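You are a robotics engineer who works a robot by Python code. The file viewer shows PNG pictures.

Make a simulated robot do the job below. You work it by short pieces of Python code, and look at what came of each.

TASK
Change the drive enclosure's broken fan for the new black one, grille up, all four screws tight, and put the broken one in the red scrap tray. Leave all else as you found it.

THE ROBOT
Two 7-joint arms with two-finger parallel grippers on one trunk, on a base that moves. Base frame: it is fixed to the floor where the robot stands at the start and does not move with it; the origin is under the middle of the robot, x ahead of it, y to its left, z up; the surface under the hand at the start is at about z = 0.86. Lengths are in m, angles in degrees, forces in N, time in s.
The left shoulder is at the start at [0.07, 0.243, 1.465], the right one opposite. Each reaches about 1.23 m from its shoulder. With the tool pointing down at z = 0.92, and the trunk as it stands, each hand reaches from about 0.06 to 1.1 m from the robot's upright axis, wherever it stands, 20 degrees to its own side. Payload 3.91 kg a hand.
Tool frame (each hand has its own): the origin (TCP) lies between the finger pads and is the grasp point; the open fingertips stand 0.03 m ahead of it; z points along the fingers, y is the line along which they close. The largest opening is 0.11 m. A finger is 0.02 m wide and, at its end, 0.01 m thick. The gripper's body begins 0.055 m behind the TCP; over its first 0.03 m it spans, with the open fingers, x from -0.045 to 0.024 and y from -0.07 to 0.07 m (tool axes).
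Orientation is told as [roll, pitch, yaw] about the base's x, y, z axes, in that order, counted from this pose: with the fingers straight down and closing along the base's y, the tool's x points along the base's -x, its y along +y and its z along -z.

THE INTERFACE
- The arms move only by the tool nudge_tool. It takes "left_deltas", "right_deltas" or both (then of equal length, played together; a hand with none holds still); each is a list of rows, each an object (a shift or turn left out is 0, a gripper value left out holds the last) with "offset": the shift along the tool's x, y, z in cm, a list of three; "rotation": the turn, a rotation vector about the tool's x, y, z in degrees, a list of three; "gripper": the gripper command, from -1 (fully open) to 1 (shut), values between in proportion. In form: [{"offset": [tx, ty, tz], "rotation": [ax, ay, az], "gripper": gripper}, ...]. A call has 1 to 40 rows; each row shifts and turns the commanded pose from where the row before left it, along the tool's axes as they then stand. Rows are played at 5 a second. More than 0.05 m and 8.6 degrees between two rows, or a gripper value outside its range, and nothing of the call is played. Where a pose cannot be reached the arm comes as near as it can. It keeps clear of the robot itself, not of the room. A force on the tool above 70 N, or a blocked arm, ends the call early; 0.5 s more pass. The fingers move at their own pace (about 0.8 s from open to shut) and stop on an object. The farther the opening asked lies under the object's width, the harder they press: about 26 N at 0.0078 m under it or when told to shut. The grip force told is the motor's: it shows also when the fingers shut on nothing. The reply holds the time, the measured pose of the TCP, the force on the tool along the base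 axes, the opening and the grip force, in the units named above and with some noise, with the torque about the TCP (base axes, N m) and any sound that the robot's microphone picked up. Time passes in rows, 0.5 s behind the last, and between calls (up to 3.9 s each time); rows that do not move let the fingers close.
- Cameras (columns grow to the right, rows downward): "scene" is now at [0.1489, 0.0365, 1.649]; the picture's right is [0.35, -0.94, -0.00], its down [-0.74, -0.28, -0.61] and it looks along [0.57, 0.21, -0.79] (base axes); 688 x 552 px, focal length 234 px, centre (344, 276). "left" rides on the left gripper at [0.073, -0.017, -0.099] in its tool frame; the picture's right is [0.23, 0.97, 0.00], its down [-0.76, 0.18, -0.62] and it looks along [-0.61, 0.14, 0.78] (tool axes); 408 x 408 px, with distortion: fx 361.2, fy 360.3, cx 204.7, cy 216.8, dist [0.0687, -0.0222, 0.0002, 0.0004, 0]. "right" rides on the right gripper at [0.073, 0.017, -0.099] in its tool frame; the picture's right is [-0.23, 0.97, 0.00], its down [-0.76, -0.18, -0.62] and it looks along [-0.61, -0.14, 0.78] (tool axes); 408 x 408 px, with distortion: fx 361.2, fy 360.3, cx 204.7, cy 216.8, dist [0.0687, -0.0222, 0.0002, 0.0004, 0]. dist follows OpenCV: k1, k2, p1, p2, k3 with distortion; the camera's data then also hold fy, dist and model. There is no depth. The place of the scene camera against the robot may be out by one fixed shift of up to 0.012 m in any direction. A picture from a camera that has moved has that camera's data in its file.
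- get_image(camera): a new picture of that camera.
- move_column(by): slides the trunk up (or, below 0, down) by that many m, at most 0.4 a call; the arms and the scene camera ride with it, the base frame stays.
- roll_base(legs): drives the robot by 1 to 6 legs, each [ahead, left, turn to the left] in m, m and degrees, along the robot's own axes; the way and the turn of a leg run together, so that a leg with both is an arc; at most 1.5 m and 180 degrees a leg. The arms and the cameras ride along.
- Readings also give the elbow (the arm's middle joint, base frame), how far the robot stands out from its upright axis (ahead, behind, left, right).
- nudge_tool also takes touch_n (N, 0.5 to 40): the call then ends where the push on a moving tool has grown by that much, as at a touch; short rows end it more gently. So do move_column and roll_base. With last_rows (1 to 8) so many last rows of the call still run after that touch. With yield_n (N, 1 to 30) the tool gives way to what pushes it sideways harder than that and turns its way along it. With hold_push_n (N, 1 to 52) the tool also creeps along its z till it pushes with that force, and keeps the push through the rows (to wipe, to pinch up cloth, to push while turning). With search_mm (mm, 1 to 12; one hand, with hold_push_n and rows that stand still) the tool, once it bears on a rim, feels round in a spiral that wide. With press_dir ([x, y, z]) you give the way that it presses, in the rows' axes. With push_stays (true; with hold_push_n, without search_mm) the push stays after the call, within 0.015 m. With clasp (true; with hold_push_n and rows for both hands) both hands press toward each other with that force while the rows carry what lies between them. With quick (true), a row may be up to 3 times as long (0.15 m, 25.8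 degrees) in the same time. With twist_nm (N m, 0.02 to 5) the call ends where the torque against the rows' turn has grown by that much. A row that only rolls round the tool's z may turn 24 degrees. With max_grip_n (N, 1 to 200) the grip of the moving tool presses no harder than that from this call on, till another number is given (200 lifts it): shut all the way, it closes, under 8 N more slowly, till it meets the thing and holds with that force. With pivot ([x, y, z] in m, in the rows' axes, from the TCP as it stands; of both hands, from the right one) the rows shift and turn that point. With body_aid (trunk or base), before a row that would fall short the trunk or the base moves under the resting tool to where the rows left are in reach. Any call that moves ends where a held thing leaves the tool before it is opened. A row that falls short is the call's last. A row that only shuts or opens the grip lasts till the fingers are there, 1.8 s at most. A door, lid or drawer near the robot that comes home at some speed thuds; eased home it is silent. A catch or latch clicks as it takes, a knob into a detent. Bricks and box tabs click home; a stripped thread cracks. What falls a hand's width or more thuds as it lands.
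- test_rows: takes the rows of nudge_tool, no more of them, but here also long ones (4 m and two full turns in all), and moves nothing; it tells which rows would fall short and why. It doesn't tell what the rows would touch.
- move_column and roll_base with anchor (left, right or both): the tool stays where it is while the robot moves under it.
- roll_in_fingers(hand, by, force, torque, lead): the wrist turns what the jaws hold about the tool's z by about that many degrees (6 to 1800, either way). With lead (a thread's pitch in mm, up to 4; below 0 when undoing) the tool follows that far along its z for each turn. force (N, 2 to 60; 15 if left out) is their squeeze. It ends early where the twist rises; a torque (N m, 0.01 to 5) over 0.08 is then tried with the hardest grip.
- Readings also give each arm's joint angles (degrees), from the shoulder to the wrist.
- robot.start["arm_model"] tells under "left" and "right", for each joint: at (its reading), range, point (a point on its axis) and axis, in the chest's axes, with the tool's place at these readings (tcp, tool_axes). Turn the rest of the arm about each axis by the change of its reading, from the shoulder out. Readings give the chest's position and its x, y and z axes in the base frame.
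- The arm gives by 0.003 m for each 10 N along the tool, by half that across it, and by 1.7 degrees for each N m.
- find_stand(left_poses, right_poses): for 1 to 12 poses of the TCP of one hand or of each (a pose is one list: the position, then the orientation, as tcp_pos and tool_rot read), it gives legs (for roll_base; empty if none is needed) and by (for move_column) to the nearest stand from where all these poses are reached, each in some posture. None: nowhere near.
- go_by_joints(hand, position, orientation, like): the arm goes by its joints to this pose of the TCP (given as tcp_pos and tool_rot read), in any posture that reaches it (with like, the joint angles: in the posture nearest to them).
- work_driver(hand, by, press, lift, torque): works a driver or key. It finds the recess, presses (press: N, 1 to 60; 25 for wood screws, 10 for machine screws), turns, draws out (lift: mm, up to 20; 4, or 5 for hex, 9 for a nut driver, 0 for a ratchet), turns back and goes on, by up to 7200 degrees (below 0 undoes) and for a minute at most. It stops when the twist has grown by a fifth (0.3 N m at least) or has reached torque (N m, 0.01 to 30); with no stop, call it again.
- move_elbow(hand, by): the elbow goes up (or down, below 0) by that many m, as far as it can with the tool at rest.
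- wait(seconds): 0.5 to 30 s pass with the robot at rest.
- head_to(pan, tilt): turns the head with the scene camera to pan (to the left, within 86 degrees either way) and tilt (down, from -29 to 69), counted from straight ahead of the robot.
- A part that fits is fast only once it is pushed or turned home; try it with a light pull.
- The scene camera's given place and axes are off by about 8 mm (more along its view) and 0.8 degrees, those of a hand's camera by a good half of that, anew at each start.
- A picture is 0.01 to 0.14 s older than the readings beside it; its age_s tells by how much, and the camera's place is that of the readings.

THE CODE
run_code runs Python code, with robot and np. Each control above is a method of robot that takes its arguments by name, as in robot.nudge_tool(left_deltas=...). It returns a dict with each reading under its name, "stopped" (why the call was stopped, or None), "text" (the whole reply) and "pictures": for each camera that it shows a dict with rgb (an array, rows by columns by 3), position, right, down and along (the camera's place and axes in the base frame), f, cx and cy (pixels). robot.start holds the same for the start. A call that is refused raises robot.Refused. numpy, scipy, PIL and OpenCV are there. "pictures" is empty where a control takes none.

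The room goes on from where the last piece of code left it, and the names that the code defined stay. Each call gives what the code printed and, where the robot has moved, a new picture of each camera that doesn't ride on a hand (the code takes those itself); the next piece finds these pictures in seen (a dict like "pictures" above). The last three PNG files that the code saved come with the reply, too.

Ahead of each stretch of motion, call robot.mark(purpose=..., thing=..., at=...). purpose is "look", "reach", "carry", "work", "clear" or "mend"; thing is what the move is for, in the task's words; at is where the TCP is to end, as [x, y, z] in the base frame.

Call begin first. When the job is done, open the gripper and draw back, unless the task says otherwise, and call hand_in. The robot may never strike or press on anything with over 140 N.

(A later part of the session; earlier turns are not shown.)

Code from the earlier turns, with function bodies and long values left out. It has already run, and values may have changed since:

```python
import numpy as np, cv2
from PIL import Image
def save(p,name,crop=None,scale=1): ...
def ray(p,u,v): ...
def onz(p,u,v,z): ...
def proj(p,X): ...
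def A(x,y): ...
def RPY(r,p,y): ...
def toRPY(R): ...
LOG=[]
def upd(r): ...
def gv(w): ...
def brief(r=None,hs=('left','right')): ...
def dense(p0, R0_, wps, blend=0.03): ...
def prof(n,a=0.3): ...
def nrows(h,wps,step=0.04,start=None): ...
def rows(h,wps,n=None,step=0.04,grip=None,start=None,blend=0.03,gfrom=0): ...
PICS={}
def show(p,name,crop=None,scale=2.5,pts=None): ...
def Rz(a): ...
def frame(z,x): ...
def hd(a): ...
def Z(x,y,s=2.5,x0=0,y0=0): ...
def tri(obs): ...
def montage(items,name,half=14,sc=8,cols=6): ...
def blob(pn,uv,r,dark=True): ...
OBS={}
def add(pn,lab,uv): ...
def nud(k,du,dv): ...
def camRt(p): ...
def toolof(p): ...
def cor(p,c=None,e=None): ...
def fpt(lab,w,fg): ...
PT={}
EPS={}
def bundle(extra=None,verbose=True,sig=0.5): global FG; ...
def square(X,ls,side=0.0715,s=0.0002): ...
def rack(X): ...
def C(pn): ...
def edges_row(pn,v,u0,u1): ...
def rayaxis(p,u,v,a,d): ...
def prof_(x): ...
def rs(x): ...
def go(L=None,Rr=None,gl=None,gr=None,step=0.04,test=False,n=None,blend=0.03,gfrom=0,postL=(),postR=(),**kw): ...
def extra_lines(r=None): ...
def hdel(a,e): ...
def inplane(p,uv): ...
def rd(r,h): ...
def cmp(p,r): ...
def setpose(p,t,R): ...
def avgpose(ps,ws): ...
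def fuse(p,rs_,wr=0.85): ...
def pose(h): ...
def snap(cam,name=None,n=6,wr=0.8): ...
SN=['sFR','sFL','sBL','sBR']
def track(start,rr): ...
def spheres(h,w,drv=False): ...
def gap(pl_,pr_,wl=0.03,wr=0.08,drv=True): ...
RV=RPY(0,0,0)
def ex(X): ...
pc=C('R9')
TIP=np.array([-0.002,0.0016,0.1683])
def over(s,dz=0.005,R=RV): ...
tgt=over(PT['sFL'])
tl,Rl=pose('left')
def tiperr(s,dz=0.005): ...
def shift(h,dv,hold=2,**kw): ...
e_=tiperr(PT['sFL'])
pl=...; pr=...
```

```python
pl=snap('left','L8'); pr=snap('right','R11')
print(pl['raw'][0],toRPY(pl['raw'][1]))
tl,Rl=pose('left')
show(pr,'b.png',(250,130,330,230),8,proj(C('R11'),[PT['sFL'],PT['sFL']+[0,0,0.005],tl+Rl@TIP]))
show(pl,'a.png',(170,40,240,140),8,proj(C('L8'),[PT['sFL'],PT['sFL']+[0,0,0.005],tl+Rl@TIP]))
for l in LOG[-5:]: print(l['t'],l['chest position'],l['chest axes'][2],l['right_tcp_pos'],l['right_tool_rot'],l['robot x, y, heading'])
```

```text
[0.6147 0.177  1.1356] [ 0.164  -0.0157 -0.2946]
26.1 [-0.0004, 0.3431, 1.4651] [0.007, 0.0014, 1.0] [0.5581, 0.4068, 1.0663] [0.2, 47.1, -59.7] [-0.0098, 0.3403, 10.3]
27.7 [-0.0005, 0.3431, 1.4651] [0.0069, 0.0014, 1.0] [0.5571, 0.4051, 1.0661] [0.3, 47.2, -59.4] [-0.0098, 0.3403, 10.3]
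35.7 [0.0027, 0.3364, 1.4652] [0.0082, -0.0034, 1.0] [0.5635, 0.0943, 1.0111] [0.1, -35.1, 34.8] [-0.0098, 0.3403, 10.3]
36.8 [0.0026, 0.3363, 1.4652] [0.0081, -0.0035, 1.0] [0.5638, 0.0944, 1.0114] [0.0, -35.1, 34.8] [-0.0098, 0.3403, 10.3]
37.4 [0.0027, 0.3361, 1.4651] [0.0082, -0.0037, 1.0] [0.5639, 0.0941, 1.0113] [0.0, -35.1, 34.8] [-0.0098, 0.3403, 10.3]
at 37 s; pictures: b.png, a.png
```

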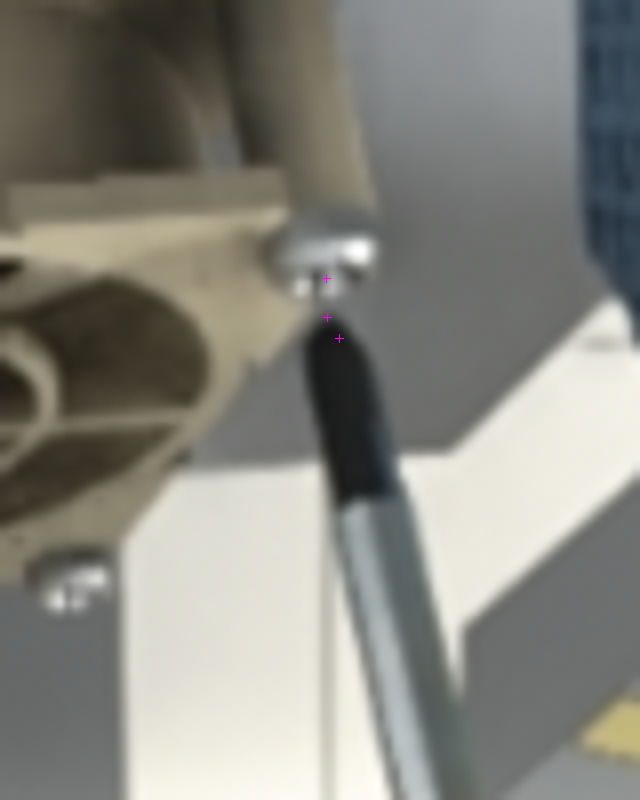

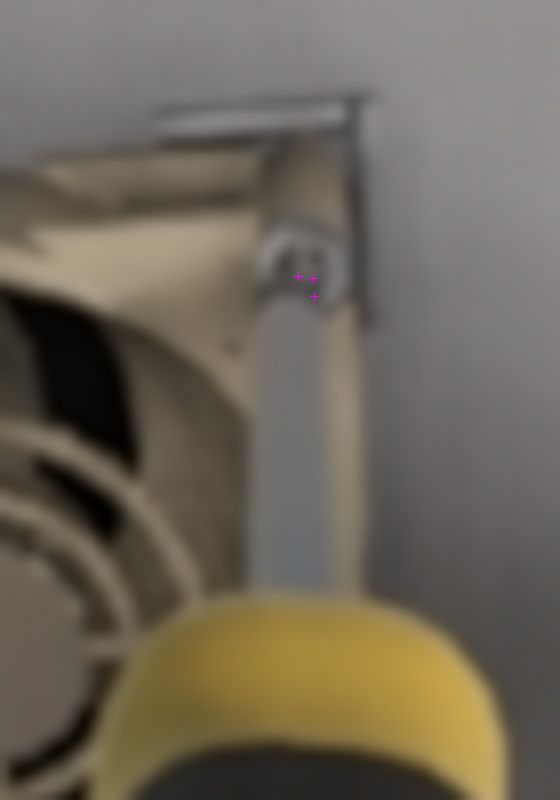

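```python
robot.mark(purpose='work',thing='front-left screw, undo',at=list(pose('left')[0]))
r=upd(robot.work_driver(hand='left',by=-2160,press=10,lift=4)); print(r['text'])
pl=snap('left','L9'); pr=snap('right','R12')
show(pr,'b.png',(150,110,330,230),7,proj(C('R12'),[PT['sFL']+[0,0,z] for z in (0,0.005,0.01)])); show(pl,'l.png')
```

```text
t: 95.3
left_tcp_pos: [0.6178, 0.1851, 1.1309]
left_tool_rot: [-0.4, 0.8, -100.5]
left_ft_force: [0.1, 0.2, 0.0]
left_torque: [0.01, 0.02, 0.01]
left_grip_width: 0.0289
left_grip_force: 25.5
left_joint angles: [73.4, 3.9, -88.3, 99.6, 73.3, -93.9, -15.5]
left_elbow: [0.5295, 0.6812, 1.3092]
right_tcp_pos: [0.5638, 0.0942, 1.0114]
right_tool_rot: [0.0, -35.1, 34.8]
right_ft_force: [0.6, 0.6, -0.9]
right_torque: [0.02, 0.0, 0.02]
right_grip_width: 0.0903
right_grip_force: 0.0
right_joint angles: [5.5, 75.6, -41.3, 134.7, 30.6, -48.1, 41.3]
right_elbow: [0.234, -0.3879, 1.3061]
trunk travel left (down, up): [-0.908, 0.032]
robot x, y, heading: [-0.0098, 0.3403, 10.3]
stands out: [0.689, 0.27, 0.318, 0.859]
chest position: [0.0036, 0.336, 1.4623]
chest axes: [[0.9848, 0.1733, -0.0075], [-0.1732, 0.9849, 0.0049], [0.0083, -0.0035, 1.0]]
head pan, tilt: [-8.1, 52.0]
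stops so far: 1
turned: -401.0
stopped: the bit has slid off the head
at 95 s; pictures: scene, b.png, l.png
```

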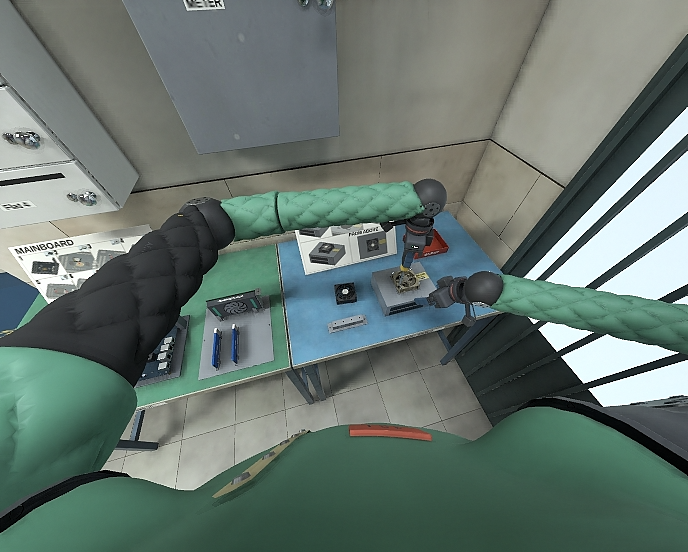

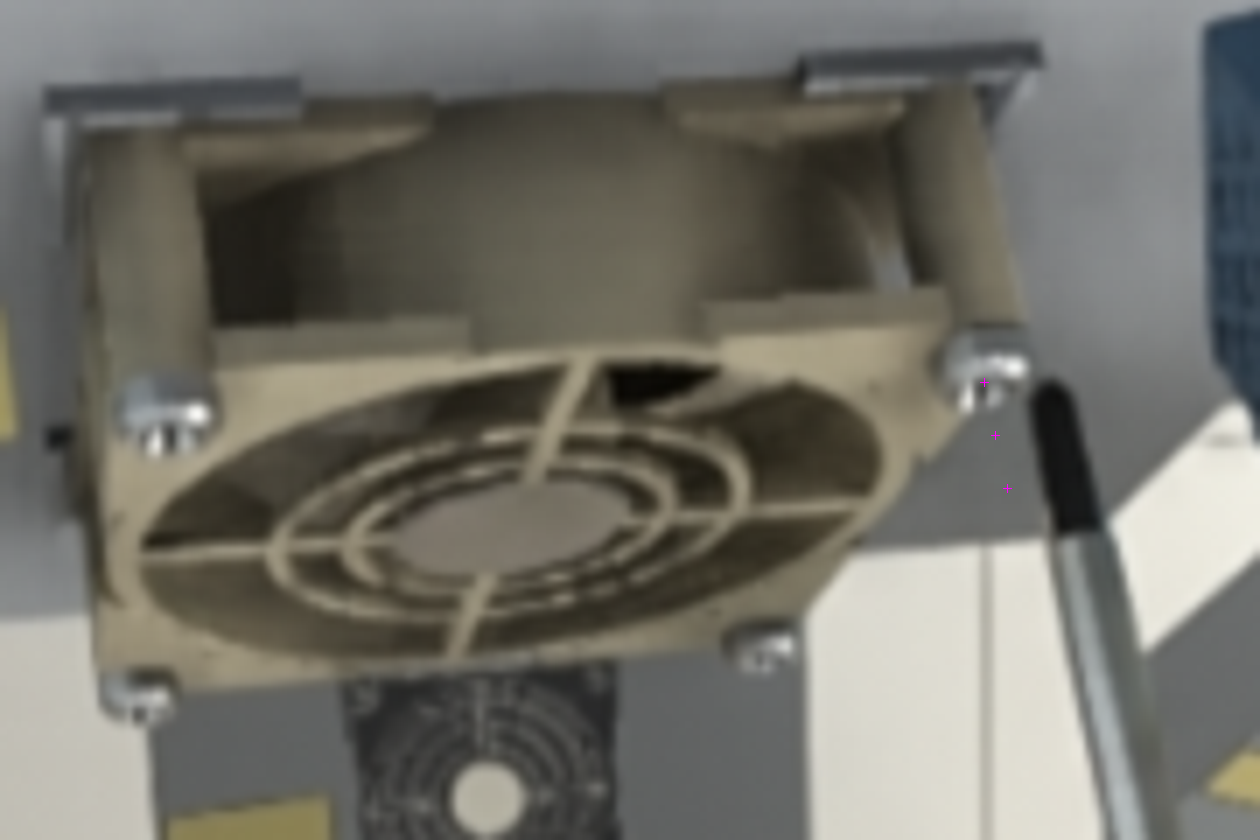

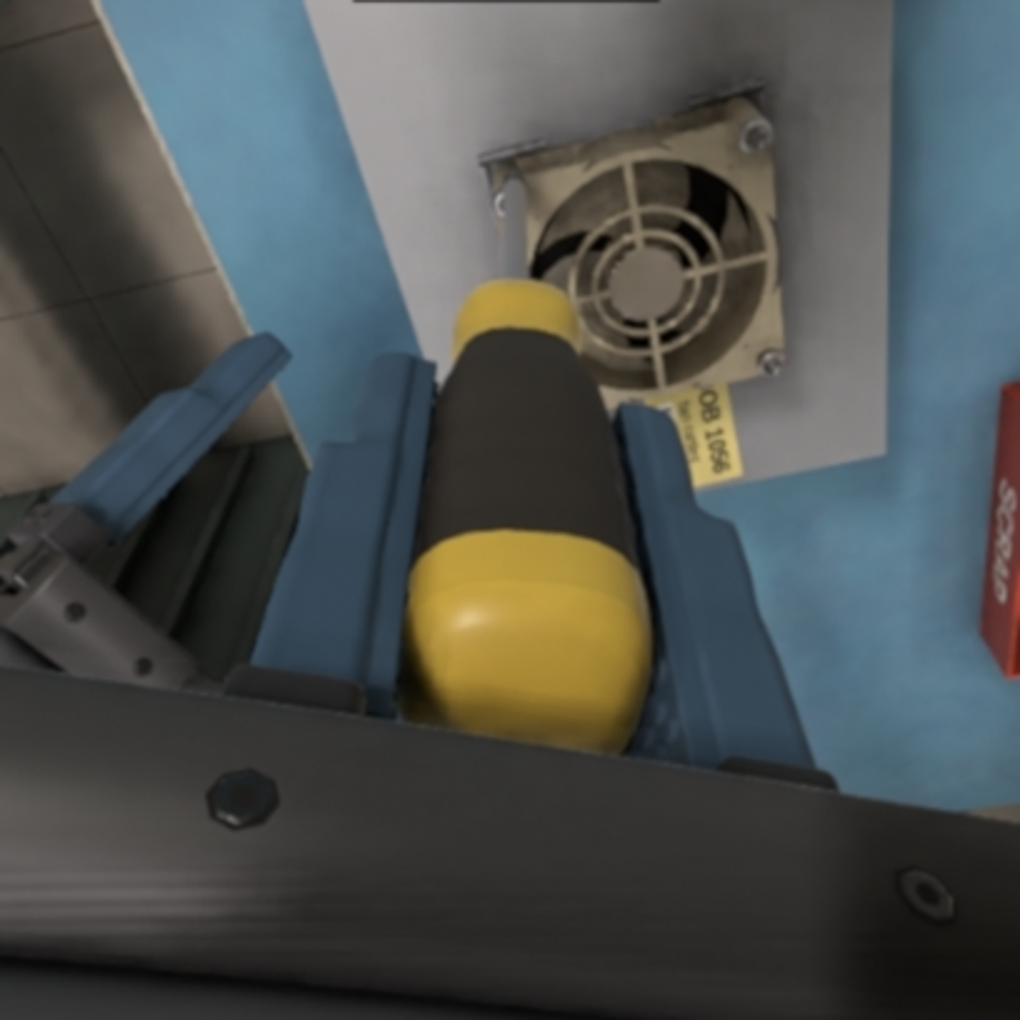

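```python
pl=snap('left','L9'); pr=snap('right','R12')
tl,Rl=pose('left'); print(tl+Rl@TIP-PT['sFL'])
show(pr,'b.png',(270,140,340,270),8,proj(C('R12'),[PT['sFL']]+[tl+Rl@[0,0,z] for z in (0.168,0.15,0.13,0.11,0.1)]))
im=[]
for pn in ('L8','L9'):
    t_,R_=PICS[pn]['tool']; show(PICS[pn],'t.png',(170,50,240,180),8,proj(C(pn),[t_+R_@[0,0,z] for z in (0.168,0.15,0.13,0.11,0.1,0.07)])); im.append(np.array(Image.open('t.png')))
Image.fromarray(np.hstack(im)).save('a.png')
im=[]
for pn in ('R11','R12'):
    show(PICS[pn],'t.png',(265,140,315,190),12,proj(C(pn),[PT['sFL']])); im.append(np.array(Image.open('t.png')))
Image.fromarray(np.hstack(im)).save('c.png')
```

```text
[ 0.0003  0.0026 -0.0006]
at 95 s; pictures: a.png, t.png, c.png
```

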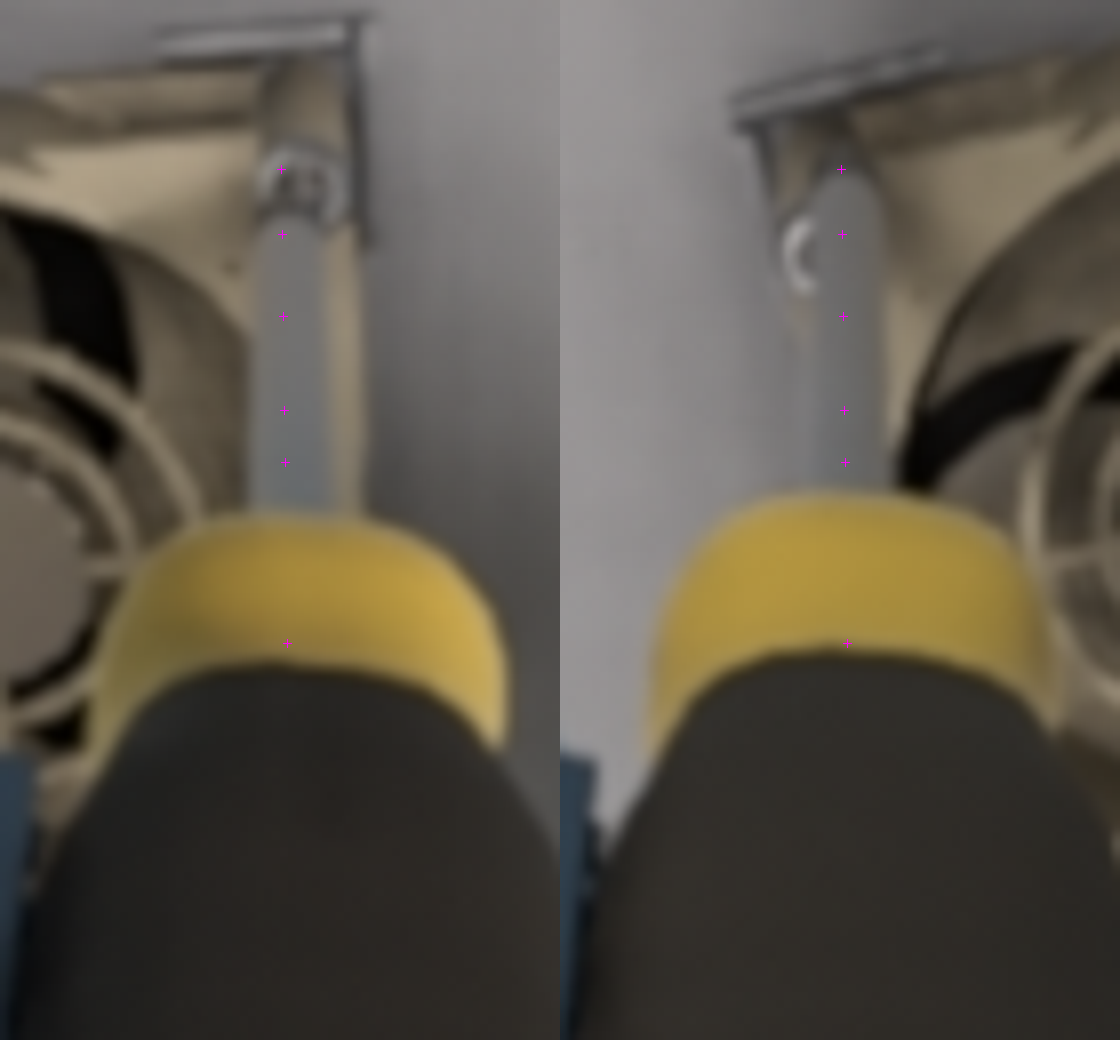

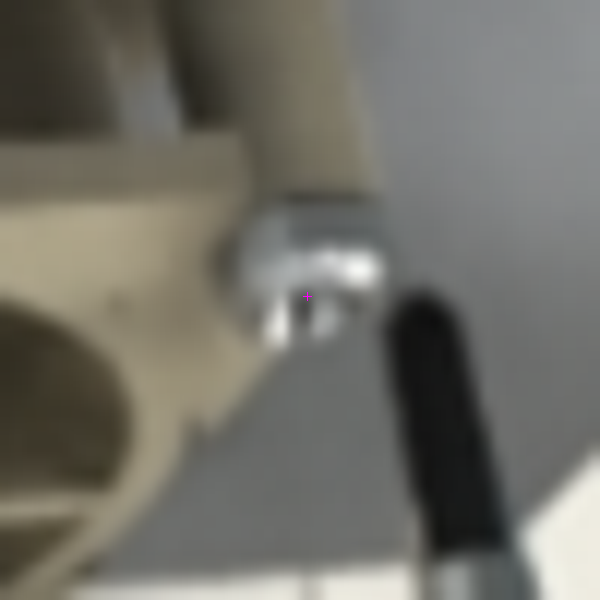

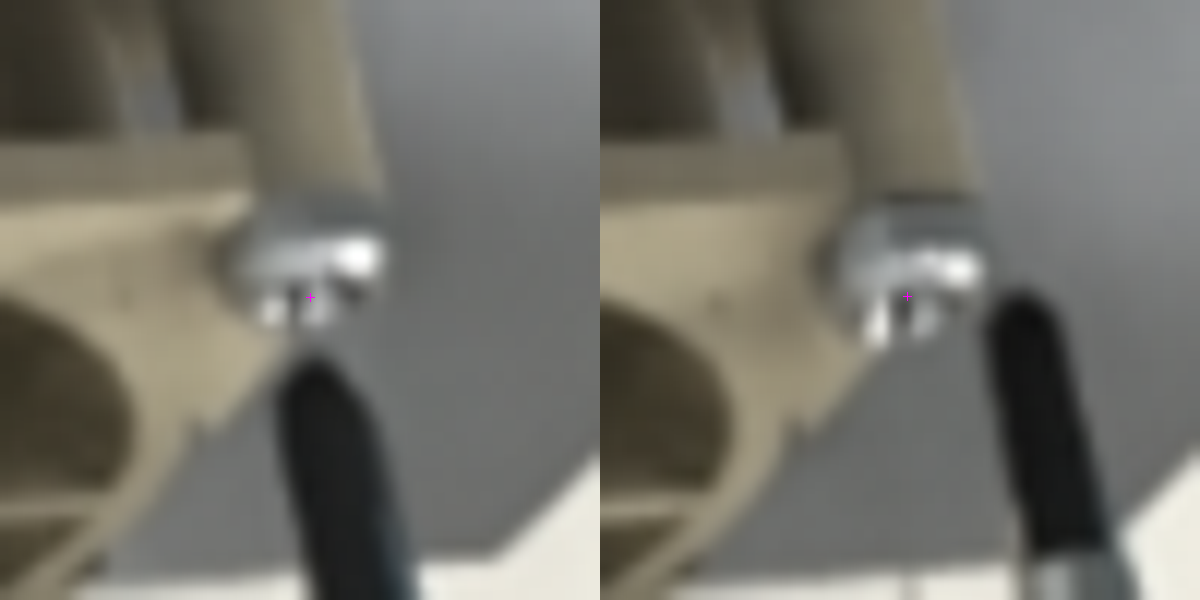

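```python
X,e_=tri([(C('R12'),*Z(420,291,12,265,140)),(C('L9'),*Z(848-560,152,8,170,50))]); t_,R_=PICS['L9']['tool']
print(X-PT['sFL'],e_,R_.T@(X-t_))
X,e_=tri([(C('R11'),*Z(312,360,12,265,140)),(C('L8'),*Z(290,195,8,170,50))]); t_,R_=PICS['L8']['tool']
print(X-PT['sFL'],e_,R_.T@(X-t_))
for pn in ('L6','L7','L8','L9'):
    p=PICS[pn]; print(pn,(proj(C(pn),PT['sFL'])[0]+.5-[170,50])*8-.5)
print(proj(C('L9'),[PT['sBL'],PT['sBR']]),Z(757,136),Z(771,363))
```

```text
[-0.0002  0.0066 -0.0004] [0.4, 0.4] [ 0.0018 -0.0001  0.1678]
[-0.0013 -0.0022  0.0044] [0.3, 0.3] [-0.0017  0.0015  0.1678]
L6 [280.2621 105.1438]
L7 [267.4688 171.3012]
L8 [312.5893 198.2427]
L9 [282.7735 227.2717]
[[305.2901  50.9602]
 [311.4518 143.6887]] (302.5, 54.1) (308.1, 144.9)
at 95 s; pictures: none, as the robot has not moved
```

```python
add('L9','sBL',Z(757,137)); add('L9','sBR',Z(771,363)); add('L9','eBR',Z(886,454)); add('L9','lab2',Z(745,477))
montage([(k[0],k[1],v) for k,v in OBS.items() if k[0] in('L9',)],'a.png',half=12,sc=10,cols=4)
nud(('R1','sBL'),-0.7,0.5)
print(PICS['L9']['raw'][0],toRPY(PICS['L9']['raw'][1]),pose('left')[0],toRPY(pose('left')[1]))
bundle(ex); print(EPS['L9'],EPS['L6'])
```

```text
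[0.6191 0.1859 1.1289] [  -0.1759    0.6462 -100.5422] [0.6178 0.1851 1.1309] [  -0.4    0.8 -100.5]
  res L0 f-f [-0.0345  1.3121]
  res R1 sBL [-0.9163  0.4816]
  res R9 sBR [-0.2054  0.8962]
  res L9 sBR [0.9031 0.7309]
cost 42.0055765857461 86
left [-1.6439 -1.4506 -5.8981] [ 0.31    0.4832 -0.22  ] sd [0.3349 0.5404 0.5895] [0.1001 0.1028 0.0668]
right [-0.2303  1.394   1.4038] [ 0.0555  0.048  -0.0113] sd [0.4465 0.597  0.5585] [0.1394 0.1505 0.0921]
fg [ 0.0098 -0.0092  0.0291  0.0009]
card [0.7449 0.5524 0.8638] [1.2 0.6 1.9]
eBR [0.7675 0.0859 0.9347] [0.7 0.5 0.8]
h1 [0.5116 0.4103 0.8854] [0.4 0.4 0.9]
h2 [0.5203 0.3815 0.8854] [0.4 0.4 0.9]
h3 [0.5291 0.3527 0.8854] [0.5 0.4 0.9]
h4 [0.5378 0.324  0.8855] [0.6 0.6 0.9]
lab1 [0.6863 0.0636 0.9347] [0.6 0.5 0.8]
lab2 [0.7156 0.0734 0.9347] [0.6 0.5 0.8]
lab3 [0.6981 0.1209 0.9347] [0.6 0.5 0.8]
lab4 [0.6696 0.1108 0.9347] [0.6 0.4 0.8]
n1 [0.6084 0.4082 0.8853] [0.6 0.4 0.9]
n2 [0.6786 0.4207 0.8851] [0.6 0.5 0.9]
n3 [0.691  0.3503 0.8852] [0.6 0.5 0.9]
n4 [0.6209 0.338  0.8853] [0.6 0.4 0.9]
rc [0.5222 0.442  0.8623] [0.5 0.3 1.2]
rs [0.506  0.4298 0.8629] [0.5 0.4 1.1]
rt [0.5185 0.4242 0.8855] [0.4 0.3 0.9]
sBL [0.6854 0.2031 0.9632] [0.4 0.3 0.6]
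sBR [0.7062 0.1347 0.9631] [0.4 0.4 0.6]
sFL [0.6172 0.1823 0.9633] [0.4 0.3 0.6]
sFR [0.638  0.114  0.9632] [0.4 0.3 0.6]
tip [0.6393 0.5491 0.8642] [0.8 0.5 1.2]
tip2 [0.6212 0.1843 0.9776] [0.5 0.4 0.7]
[ 0.0004 -0.0002 -0.0002  0.0009  0.0009  0.0002] [ 0.0002 -0.0001 -0.0001  0.0002  0.      0.0007]
at 95 s; pictures: a.png
```

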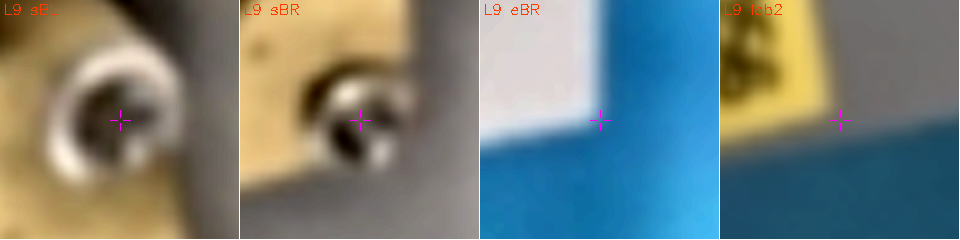

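```python
X,e_=tri([(C('R12'),*Z(420,291,12,265,140)),(C('L9'),*Z(848-560,152,8,170,50))]); t_,R_=PICS['L9']['tool']
TIP=R_.T@(X-t_); print(TIP,e_)
def tipw(s,dz,yaw): R=RPY(0,0,yaw); return (s+[0,0,dz]-R@TIP,R)
tl,Rl=pose('left'); tp=tl+Rl@TIP
Lw=[tipw(tp,0.012,-102),tipw(PT['sFR'],0.012,-172),tipw(PT['sFR'],0.004,-175)]
print(go(L=Lw,test=True)['text'])
robot.mark(purpose='reach',thing='front-right screw',at=list(Lw[-1][0]))
r=go(L=Lw,blend=0.008,postL=[{},{}]); brief(); extra_lines(); print(Lw[-1][0],tiperr(PT['sFR'],0.004))
def aim(l,n):
    pl=snap('left','L%d'%n); pr=snap('right','R%d'%n); tl,Rl=pose('left'); s=PT[l]
    u,v=proj(C('R%d'%n),s)[0]; x0,y0=int(u)-25,int(v)-20
    show(pr,'t.png',(x0,y0,x0+50,y0+50),12,proj(C('R%d'%n),[s,s+[0,0,0.004]])); a=np.array(Image.open('t.png'))
    u,v=proj(C('L%d'%n),s)[0]; x1,y1=180,55
    show(pl,'t.png',(x1,y1,x1+50,y1+50),12,proj(C('L%d'%n),[s,s+[0,0,0.004]])); b=np.array(Image.open('t.png'))
    import os; os.remove('t.png')
    Image.fromarray(np.hstack([a,b])).save('aim.png'); print('crop',(x0,y0),(x1,y1))
aim('sFR',13)
```

```text
[0.0029 0.0005 0.1687] [0.3, 0.3]
every row is in reach
t 98.8 stopped: None
  left [0.6355, 0.1135, 1.1347] [-0.2, 0.1, -175.0] F [-0.3, -0.4, -1.4] T [0.01, -0.01, -0.01] w 0.0289 gf 25.8 q [78.1, -3.5, -92.4, 91.4, 77.6, -88.6, -89.7]
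  right [0.5639, 0.0942, 1.0114] [0.0, -35.1, 34.8] F [-0.6, 0.7, -0.2] T [0.01, -0.02, 0.01] w 0.0903 gf 0.0 q [5.5, 75.5, -41.3, 134.6, 30.4, -48.2, 41.3]
   > stops so far: 1
[0.6351 0.1142 1.1359] [ 0.0007 -0.0001 -0.0012]
crop (148, 152) (180, 55)
at 99 s; pictures: scene, aim.png
```

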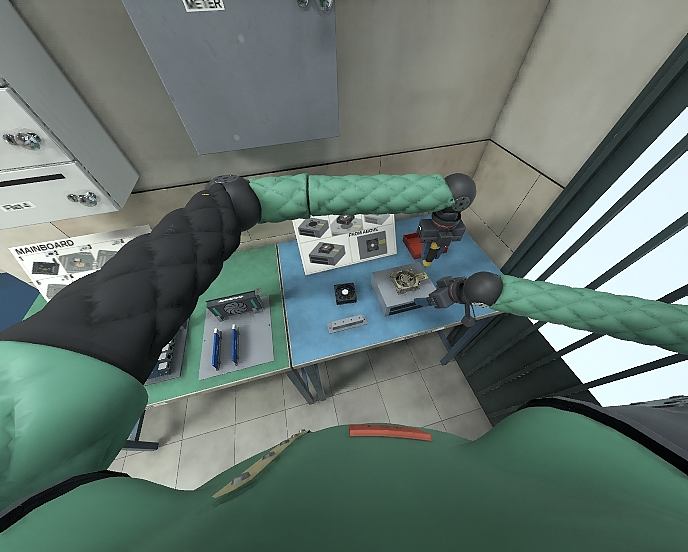

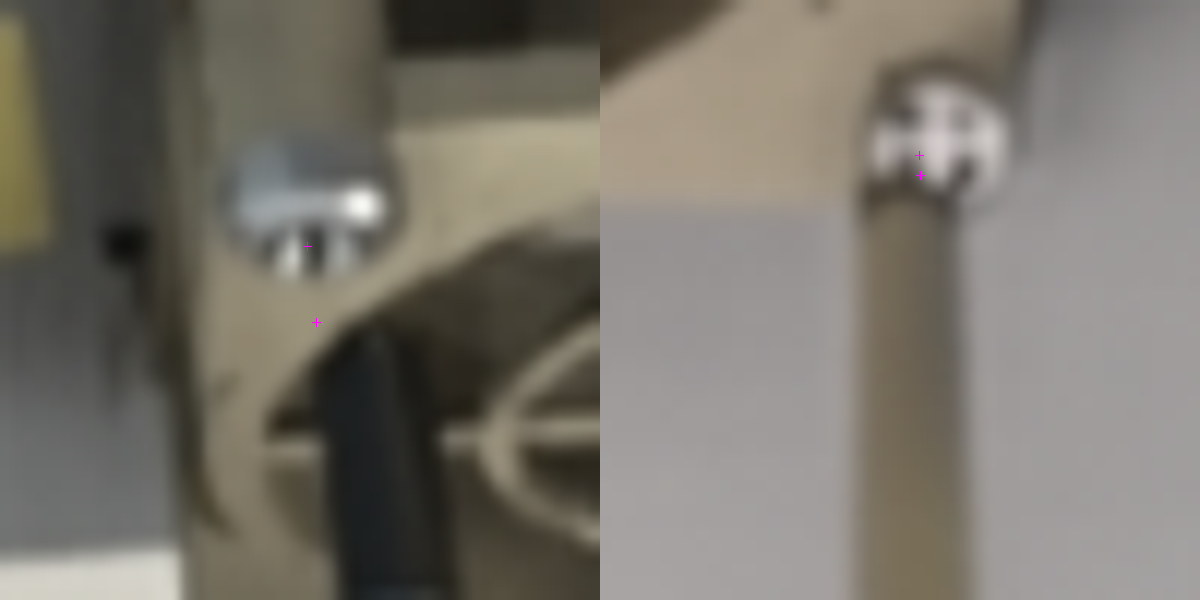

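```python
def rel(l,n,rs_,rt_,ls_,lt_):
    # pixels (full-picture) of screw and tip in right and left cameras -> tip minus screw
    s=PT[l]; pr_,pl_=C('R%d'%n),C('L%d'%n)
    a=np.array(rt_)-rs_+proj(pr_,s)[0]; b=np.array(lt_)-ls_+proj(pl_,s)[0]
    X,e=tri([(pr_,*a),(pl_,*b)]); return X-s,e
def ZR(x,y,c): return np.array(Z(x,y,12,*c))
def ZL(x,y): return np.array(Z(x-600,y,12,180,55))
c=(148,152)
print(rel('sFR',13,ZR(311,247,c),ZR(368,322,c),ZL(938,143),ZL(910,176)))
show(PICS['L13'],'l.png'); print(PICS['L13']['raw'][0],toRPY(PICS['L13']['raw'][1]))
```

```text
(array([-0.0012,  0.0017,  0.0044]), [0.3, 0.3])
[0.6368 0.1151 1.1351] [  -0.2409    0.0002 -174.8895]
at 99 s; pictures: l.png
```

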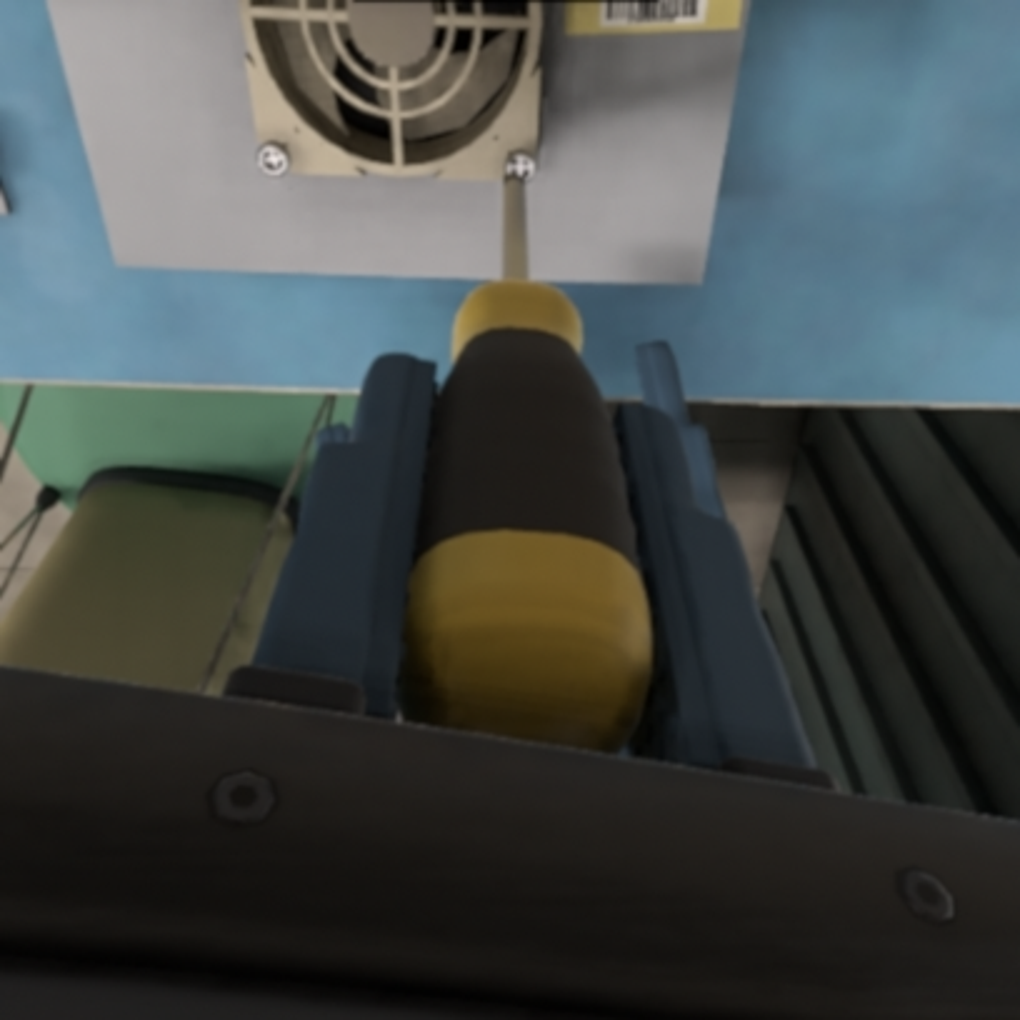

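```python
add('L13','sFR',ZL(938,143)); add('L13','sFL',Z(273,160)); add('L13','lab1',Z(740,30)); add('L13','lab4',Z(565,36)); add('L13','eFR',Z(703,284)); add('R9','eFR',Z(74,206)); add('L13','eFL',Z(115,266))
add('R13','sFR',ZR(311,247,c)); add('R13','tip3',ZR(368,322,c)); add('L13','tip3',ZL(910,176))
for l in ('sBR','sBL','lab3','lab4','eFR'): add('R13',l,np.array(OBS[('R9',l)])+np.array(OBS[('R13','sFR')])-OBS[('R9','sFR')])
nud(('L9','lab2'),-0.7,-0.7); nud(('L9','sBR'),0.3,0.5); nud(('L9','sBL'),-0.3,0)
montage([(k[0],k[1],v) for k,v in OBS.items() if k[0] in('L13','R13')],'a.png',half=12,sc=9,cols=7)
def ex(X): return rack(X)+square(X,['n1','n2','n3','n4'],s=0.0004)+square(X,SN,s=0.0002)+[(X[l][2]-X['eBR'][2])/0.0003 for l in ('lab1','lab2','lab3','lab4','eFR','eFL')]
bundle(ex); print(EPS['L13'],EPS['L9'],EPS['L6'])
def intool(pn,X):
    p=PICS[pn]; t,R=toolof(cor(p,np.zeros(6),EPS.get(pn))); return R.T@(X-t)
print(intool('L13',PT['tip3']),PT['tip3']-PT['sFR'])
X,e_=tri([(C('R12'),*Z(420,291,12,265,140)),(C('L9'),*Z(848-560,152,8,170,50))]); print(intool('L9',X),intool('L6',PT['tip2']))
```

```text
res L0 f-f [0.0173 1.2689]
  res R1 sBL [-1.031  0.619]
cost 48.83421287584111 101
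left [-1.4222 -1.2292 -6.1975] [ 0.3116  0.4056 -0.2472] sd [0.3137 0.5348 0.5456] [0.0961 0.0955 0.0643]
right [-0.1187  1.6616  1.1133] [ 0.0781  0.0073 -0.0492] sd [0.41   0.5588 0.5115] [0.1246 0.136  0.0891]
fg [ 0.0098 -0.0092  0.0287  0.0009]
card [0.745  0.5522 0.8641] [1.2 0.6 1.9]
eBR [0.7676 0.0856 0.935 ] [0.6 0.5 0.6]
eFL [0.556  0.2313 0.935 ] [0.7 0.6 0.7]
eFR [0.6145 0.0398 0.9349] [0.5 0.3 0.6]
h1 [0.5117 0.4102 0.8857] [0.4 0.3 0.9]
h2 [0.5204 0.3814 0.8857] [0.4 0.4 0.9]
h3 [0.5291 0.3526 0.8857] [0.4 0.4 0.9]
h4 [0.5379 0.3238 0.8857] [0.5 0.6 0.9]
lab1 [0.6864 0.0633 0.935 ] [0.4 0.4 0.7]
lab2 [0.7155 0.0733 0.935 ] [0.5 0.4 0.7]
lab3 [0.6981 0.1207 0.935 ] [0.5 0.4 0.6]
lab4 [0.6694 0.1106 0.9351] [0.4 0.3 0.6]
n1 [0.6085 0.408  0.8855] [0.5 0.4 0.9]
n2 [0.6788 0.4205 0.8854] [0.6 0.4 0.9]
n3 [0.6911 0.3501 0.8854] [0.6 0.5 0.9]
n4 [0.6211 0.3378 0.8855] [0.5 0.4 0.9]
rc [0.5223 0.4419 0.8624] [0.5 0.3 1.2]
rs [0.506  0.4296 0.8631] [0.4 0.4 1.1]
rt [0.5185 0.4241 0.8857] [0.4 0.3 0.9]
sBL [0.6856 0.2029 0.9634] [0.3 0.3 0.6]
sBR [0.7064 0.1345 0.9632] [0.3 0.3 0.6]
sFL [0.6174 0.1821 0.9634] [0.3 0.3 0.6]
sFR [0.6381 0.1138 0.9633] [0.3 0.3 0.5]
tip [0.6394 0.549  0.8644] [0.8 0.5 1.2]
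tip2 [0.6213 0.1842 0.9777] [0.4 0.4 0.7]
tip3 [0.6373 0.1158 0.9676] [0.4 0.4 0.6]
[-0.0006  0.      0.     -0.     -0.0017 -0.0005] [ 0.0006 -0.0002 -0.0003  0.0005  0.0015  0.0004] [ 0.0002 -0.0001 -0.0001  0.0002  0.0002  0.0009]
[ 0.0018 -0.0002  0.1672] [-0.0009  0.002   0.0043]
[ 0.0021 -0.0003  0.1687] [-0.0021  0.0012  0.1683]
at 99 s; pictures: a.png
```

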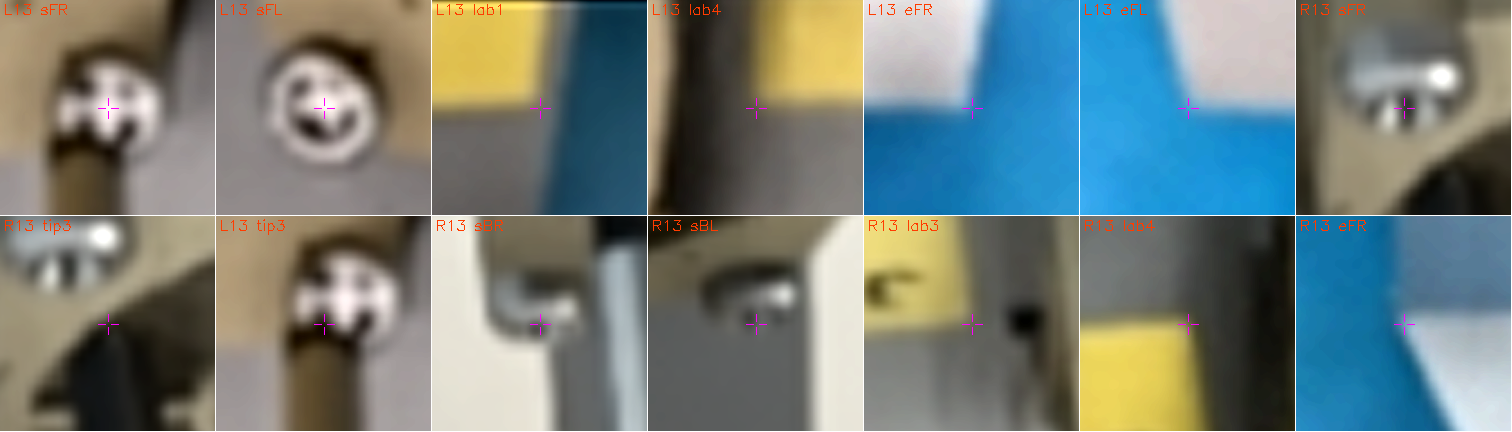

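```python
TIP=np.array([0.002,-0.0003,0.168])
def wrow(h,dv,**k):
    t,R=pose(h); return dict(offset=list(map(float,R.T@np.array(dv)*100)),**k)
def tipnow():
    tl,Rl=pose('left'); return tl+Rl@TIP
robot.mark(purpose='work',thing='front-right screw, loosen',at=list(PT['sFR']+[0,0,0.166]))
r=upd(robot.nudge_tool(left_deltas=[wrow('left',[0.001,-0.0018,-0.001]),wrow('left',[0,0,-0.001])]+[wrow('left',[0,0,-0.0012])]*7,touch_n=3)); brief(hs=['left']); extra_lines(); print(tipnow()-PT['sFR'])
aim('sFR',14)
```

```text
t 100.8 stopped: stopped in row 7 (left hand): the force on the tool changed by as much as was asked; the commanded pose now lies on the row's line, as far along as the tool got
  left [0.6383, 0.1123, 1.13] [-0.3, -0.2, -174.9] F [-0.3, -0.2, -0.9] T [-0.06, 0.1, -0.02] w 0.0289 gf 25.7 q [77.7, -3.7, -92.5, 90.7, 77.5, -88.4, -90.1]
   > stops so far: 1
   > stopped in row 7 (left hand): the force on the tool changed by as much as was asked; the commanded pose now lies on the row's line, as far along as the tool got
[ 0.0015 -0.0002 -0.0013]
crop (147, 152) (180, 55)
at 101 s; pictures: scene, aim.png
```

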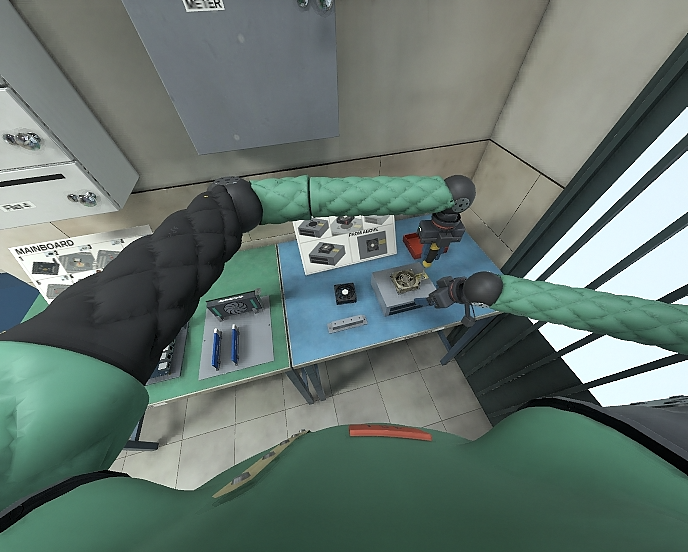

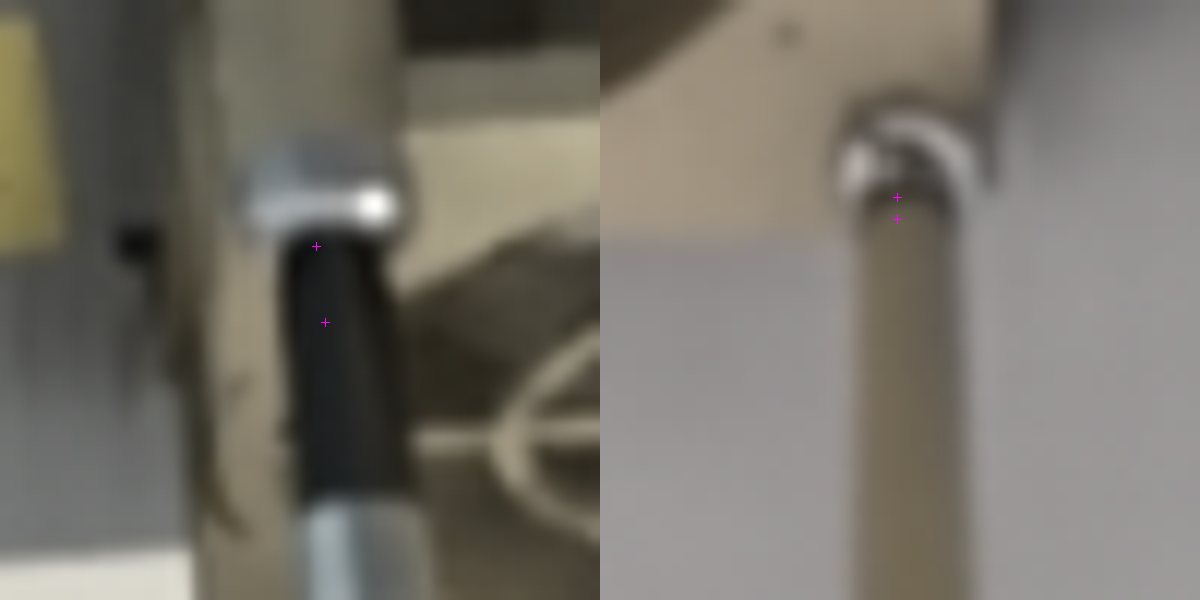

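```python
r=upd(robot.nudge_tool(left_deltas=[{},{}]+[{'rotation':[0,0,-5]}]*22,hold_push_n=10,pivot=list(map(float,TIP)),twist_nm=0.12)); brief(hs=['left']); extra_lines(); print(tipnow()-PT['sFR'])
aim('sFR',15)
```

```text
t 106.4 stopped: None
  left [0.6399, 0.1123, 1.129] [0.1, 0.2, -65.1] F [-2.9, 1.2, 8.5] T [0.16, 0.3, 0.02] w 0.0289 gf 26.0 q [68.1, -4.3, -83.1, 90.1, 67.6, -98.1, 16.4]
   > stops so far: 1
[ 0.0007  0.0008 -0.0023]
crop (147, 151) (180, 55)
at 106 s; pictures: scene, aim.png
```

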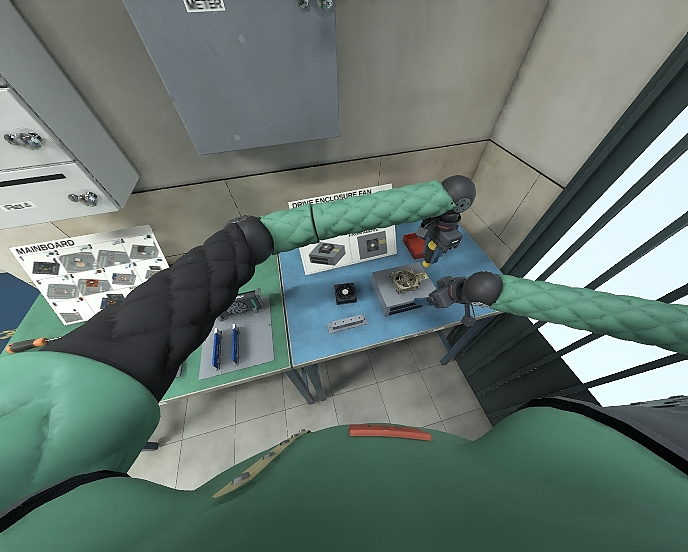

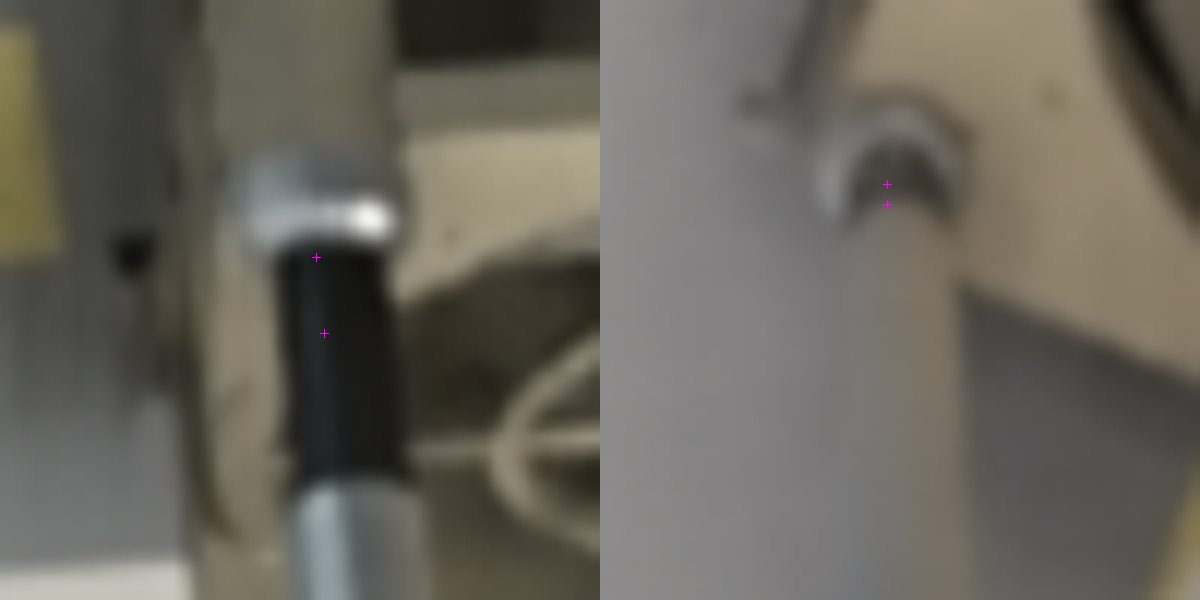

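```python
rw=[wrow('left',[-0.001,0.0005,0],rotation=[0,0,-5])]+[{'rotation':[0,0,-a]} for a in (8.5,)+(16,)*7+(10,5)]
r=upd(robot.nudge_tool(left_deltas=rw,hold_push_n=10,pivot=list(map(float,TIP)),twist_nm=0.5)); brief(hs=['left']); extra_lines(); print(tipnow()-PT['sFR'])
aim('sFR',16)
```

```text
t 109.0 stopped: None
  left [0.6393, 0.1194, 1.1289] [0.0, -0.1, 75.4] F [-1.5, 1.8, 7.3] T [0.28, 0.23, -0.02] w 0.0291 gf 25.8 q [48.5, -9.6, -63.2, 90.8, 43.2, -116.3, 143.9]
   > stops so far: 1
[ 0.001   0.0038 -0.0024]
crop (147, 152) (180, 55)
at 109 s; pictures: scene, aim.png
```

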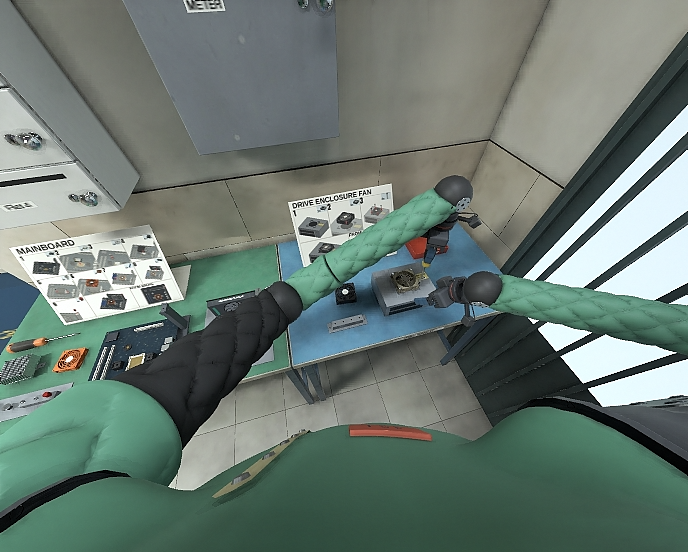

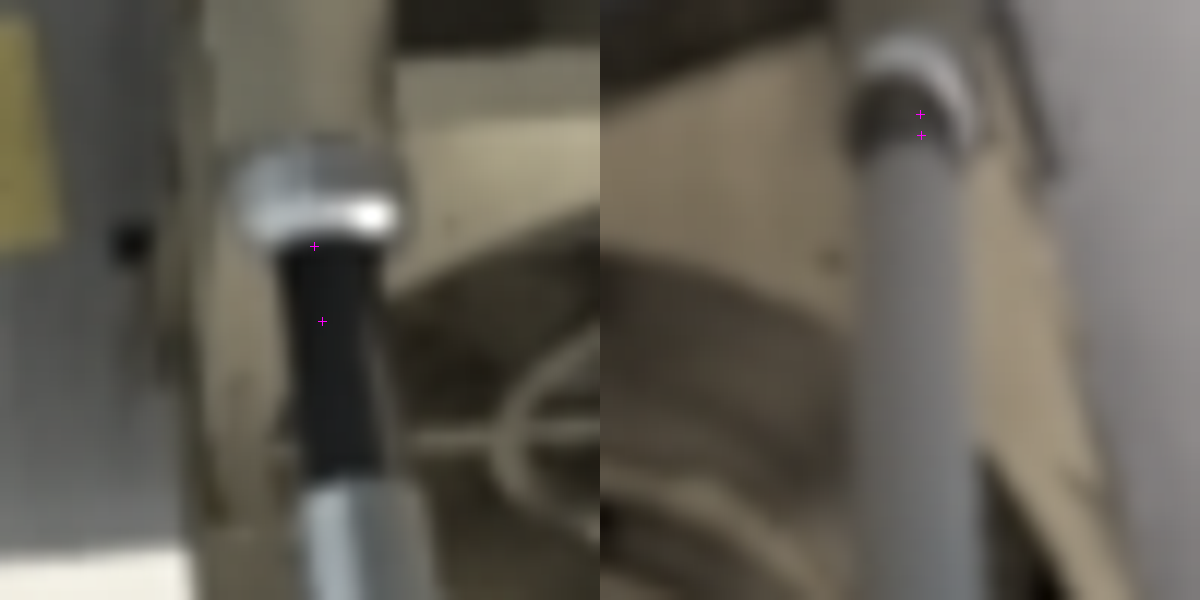

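```python
def tool_pt(pn,uv,z):
    p=cor(PICS[pn]); t,R=toolof(PICS[pn]); o,dd=ray(p,*uv); o=R.T@(o-t); dd=R.T@dd; return o+dd*(z-o[2])/dd[2]
print(tool_pt('L16',ZL(912,92),0.1658),tool_pt('L15',ZL(893,163),0.1658),tool_pt('L14',ZL(908,172),0.1668))
im=[]
for pn in ('L13','L15','L16'):
    show(PICS[pn],'a.png',(150,40,270,310),3.5); im.append(np.array(Image.open('a.png')))
Image.fromarray(np.hstack(im)).save('a.png')
```

```text
[ 0.0068 -0.0012  0.1658] [ 0.0027 -0.0013  0.1658] [ 0.0022 -0.0003  0.1668]
at 109 s; pictures: a.png
```

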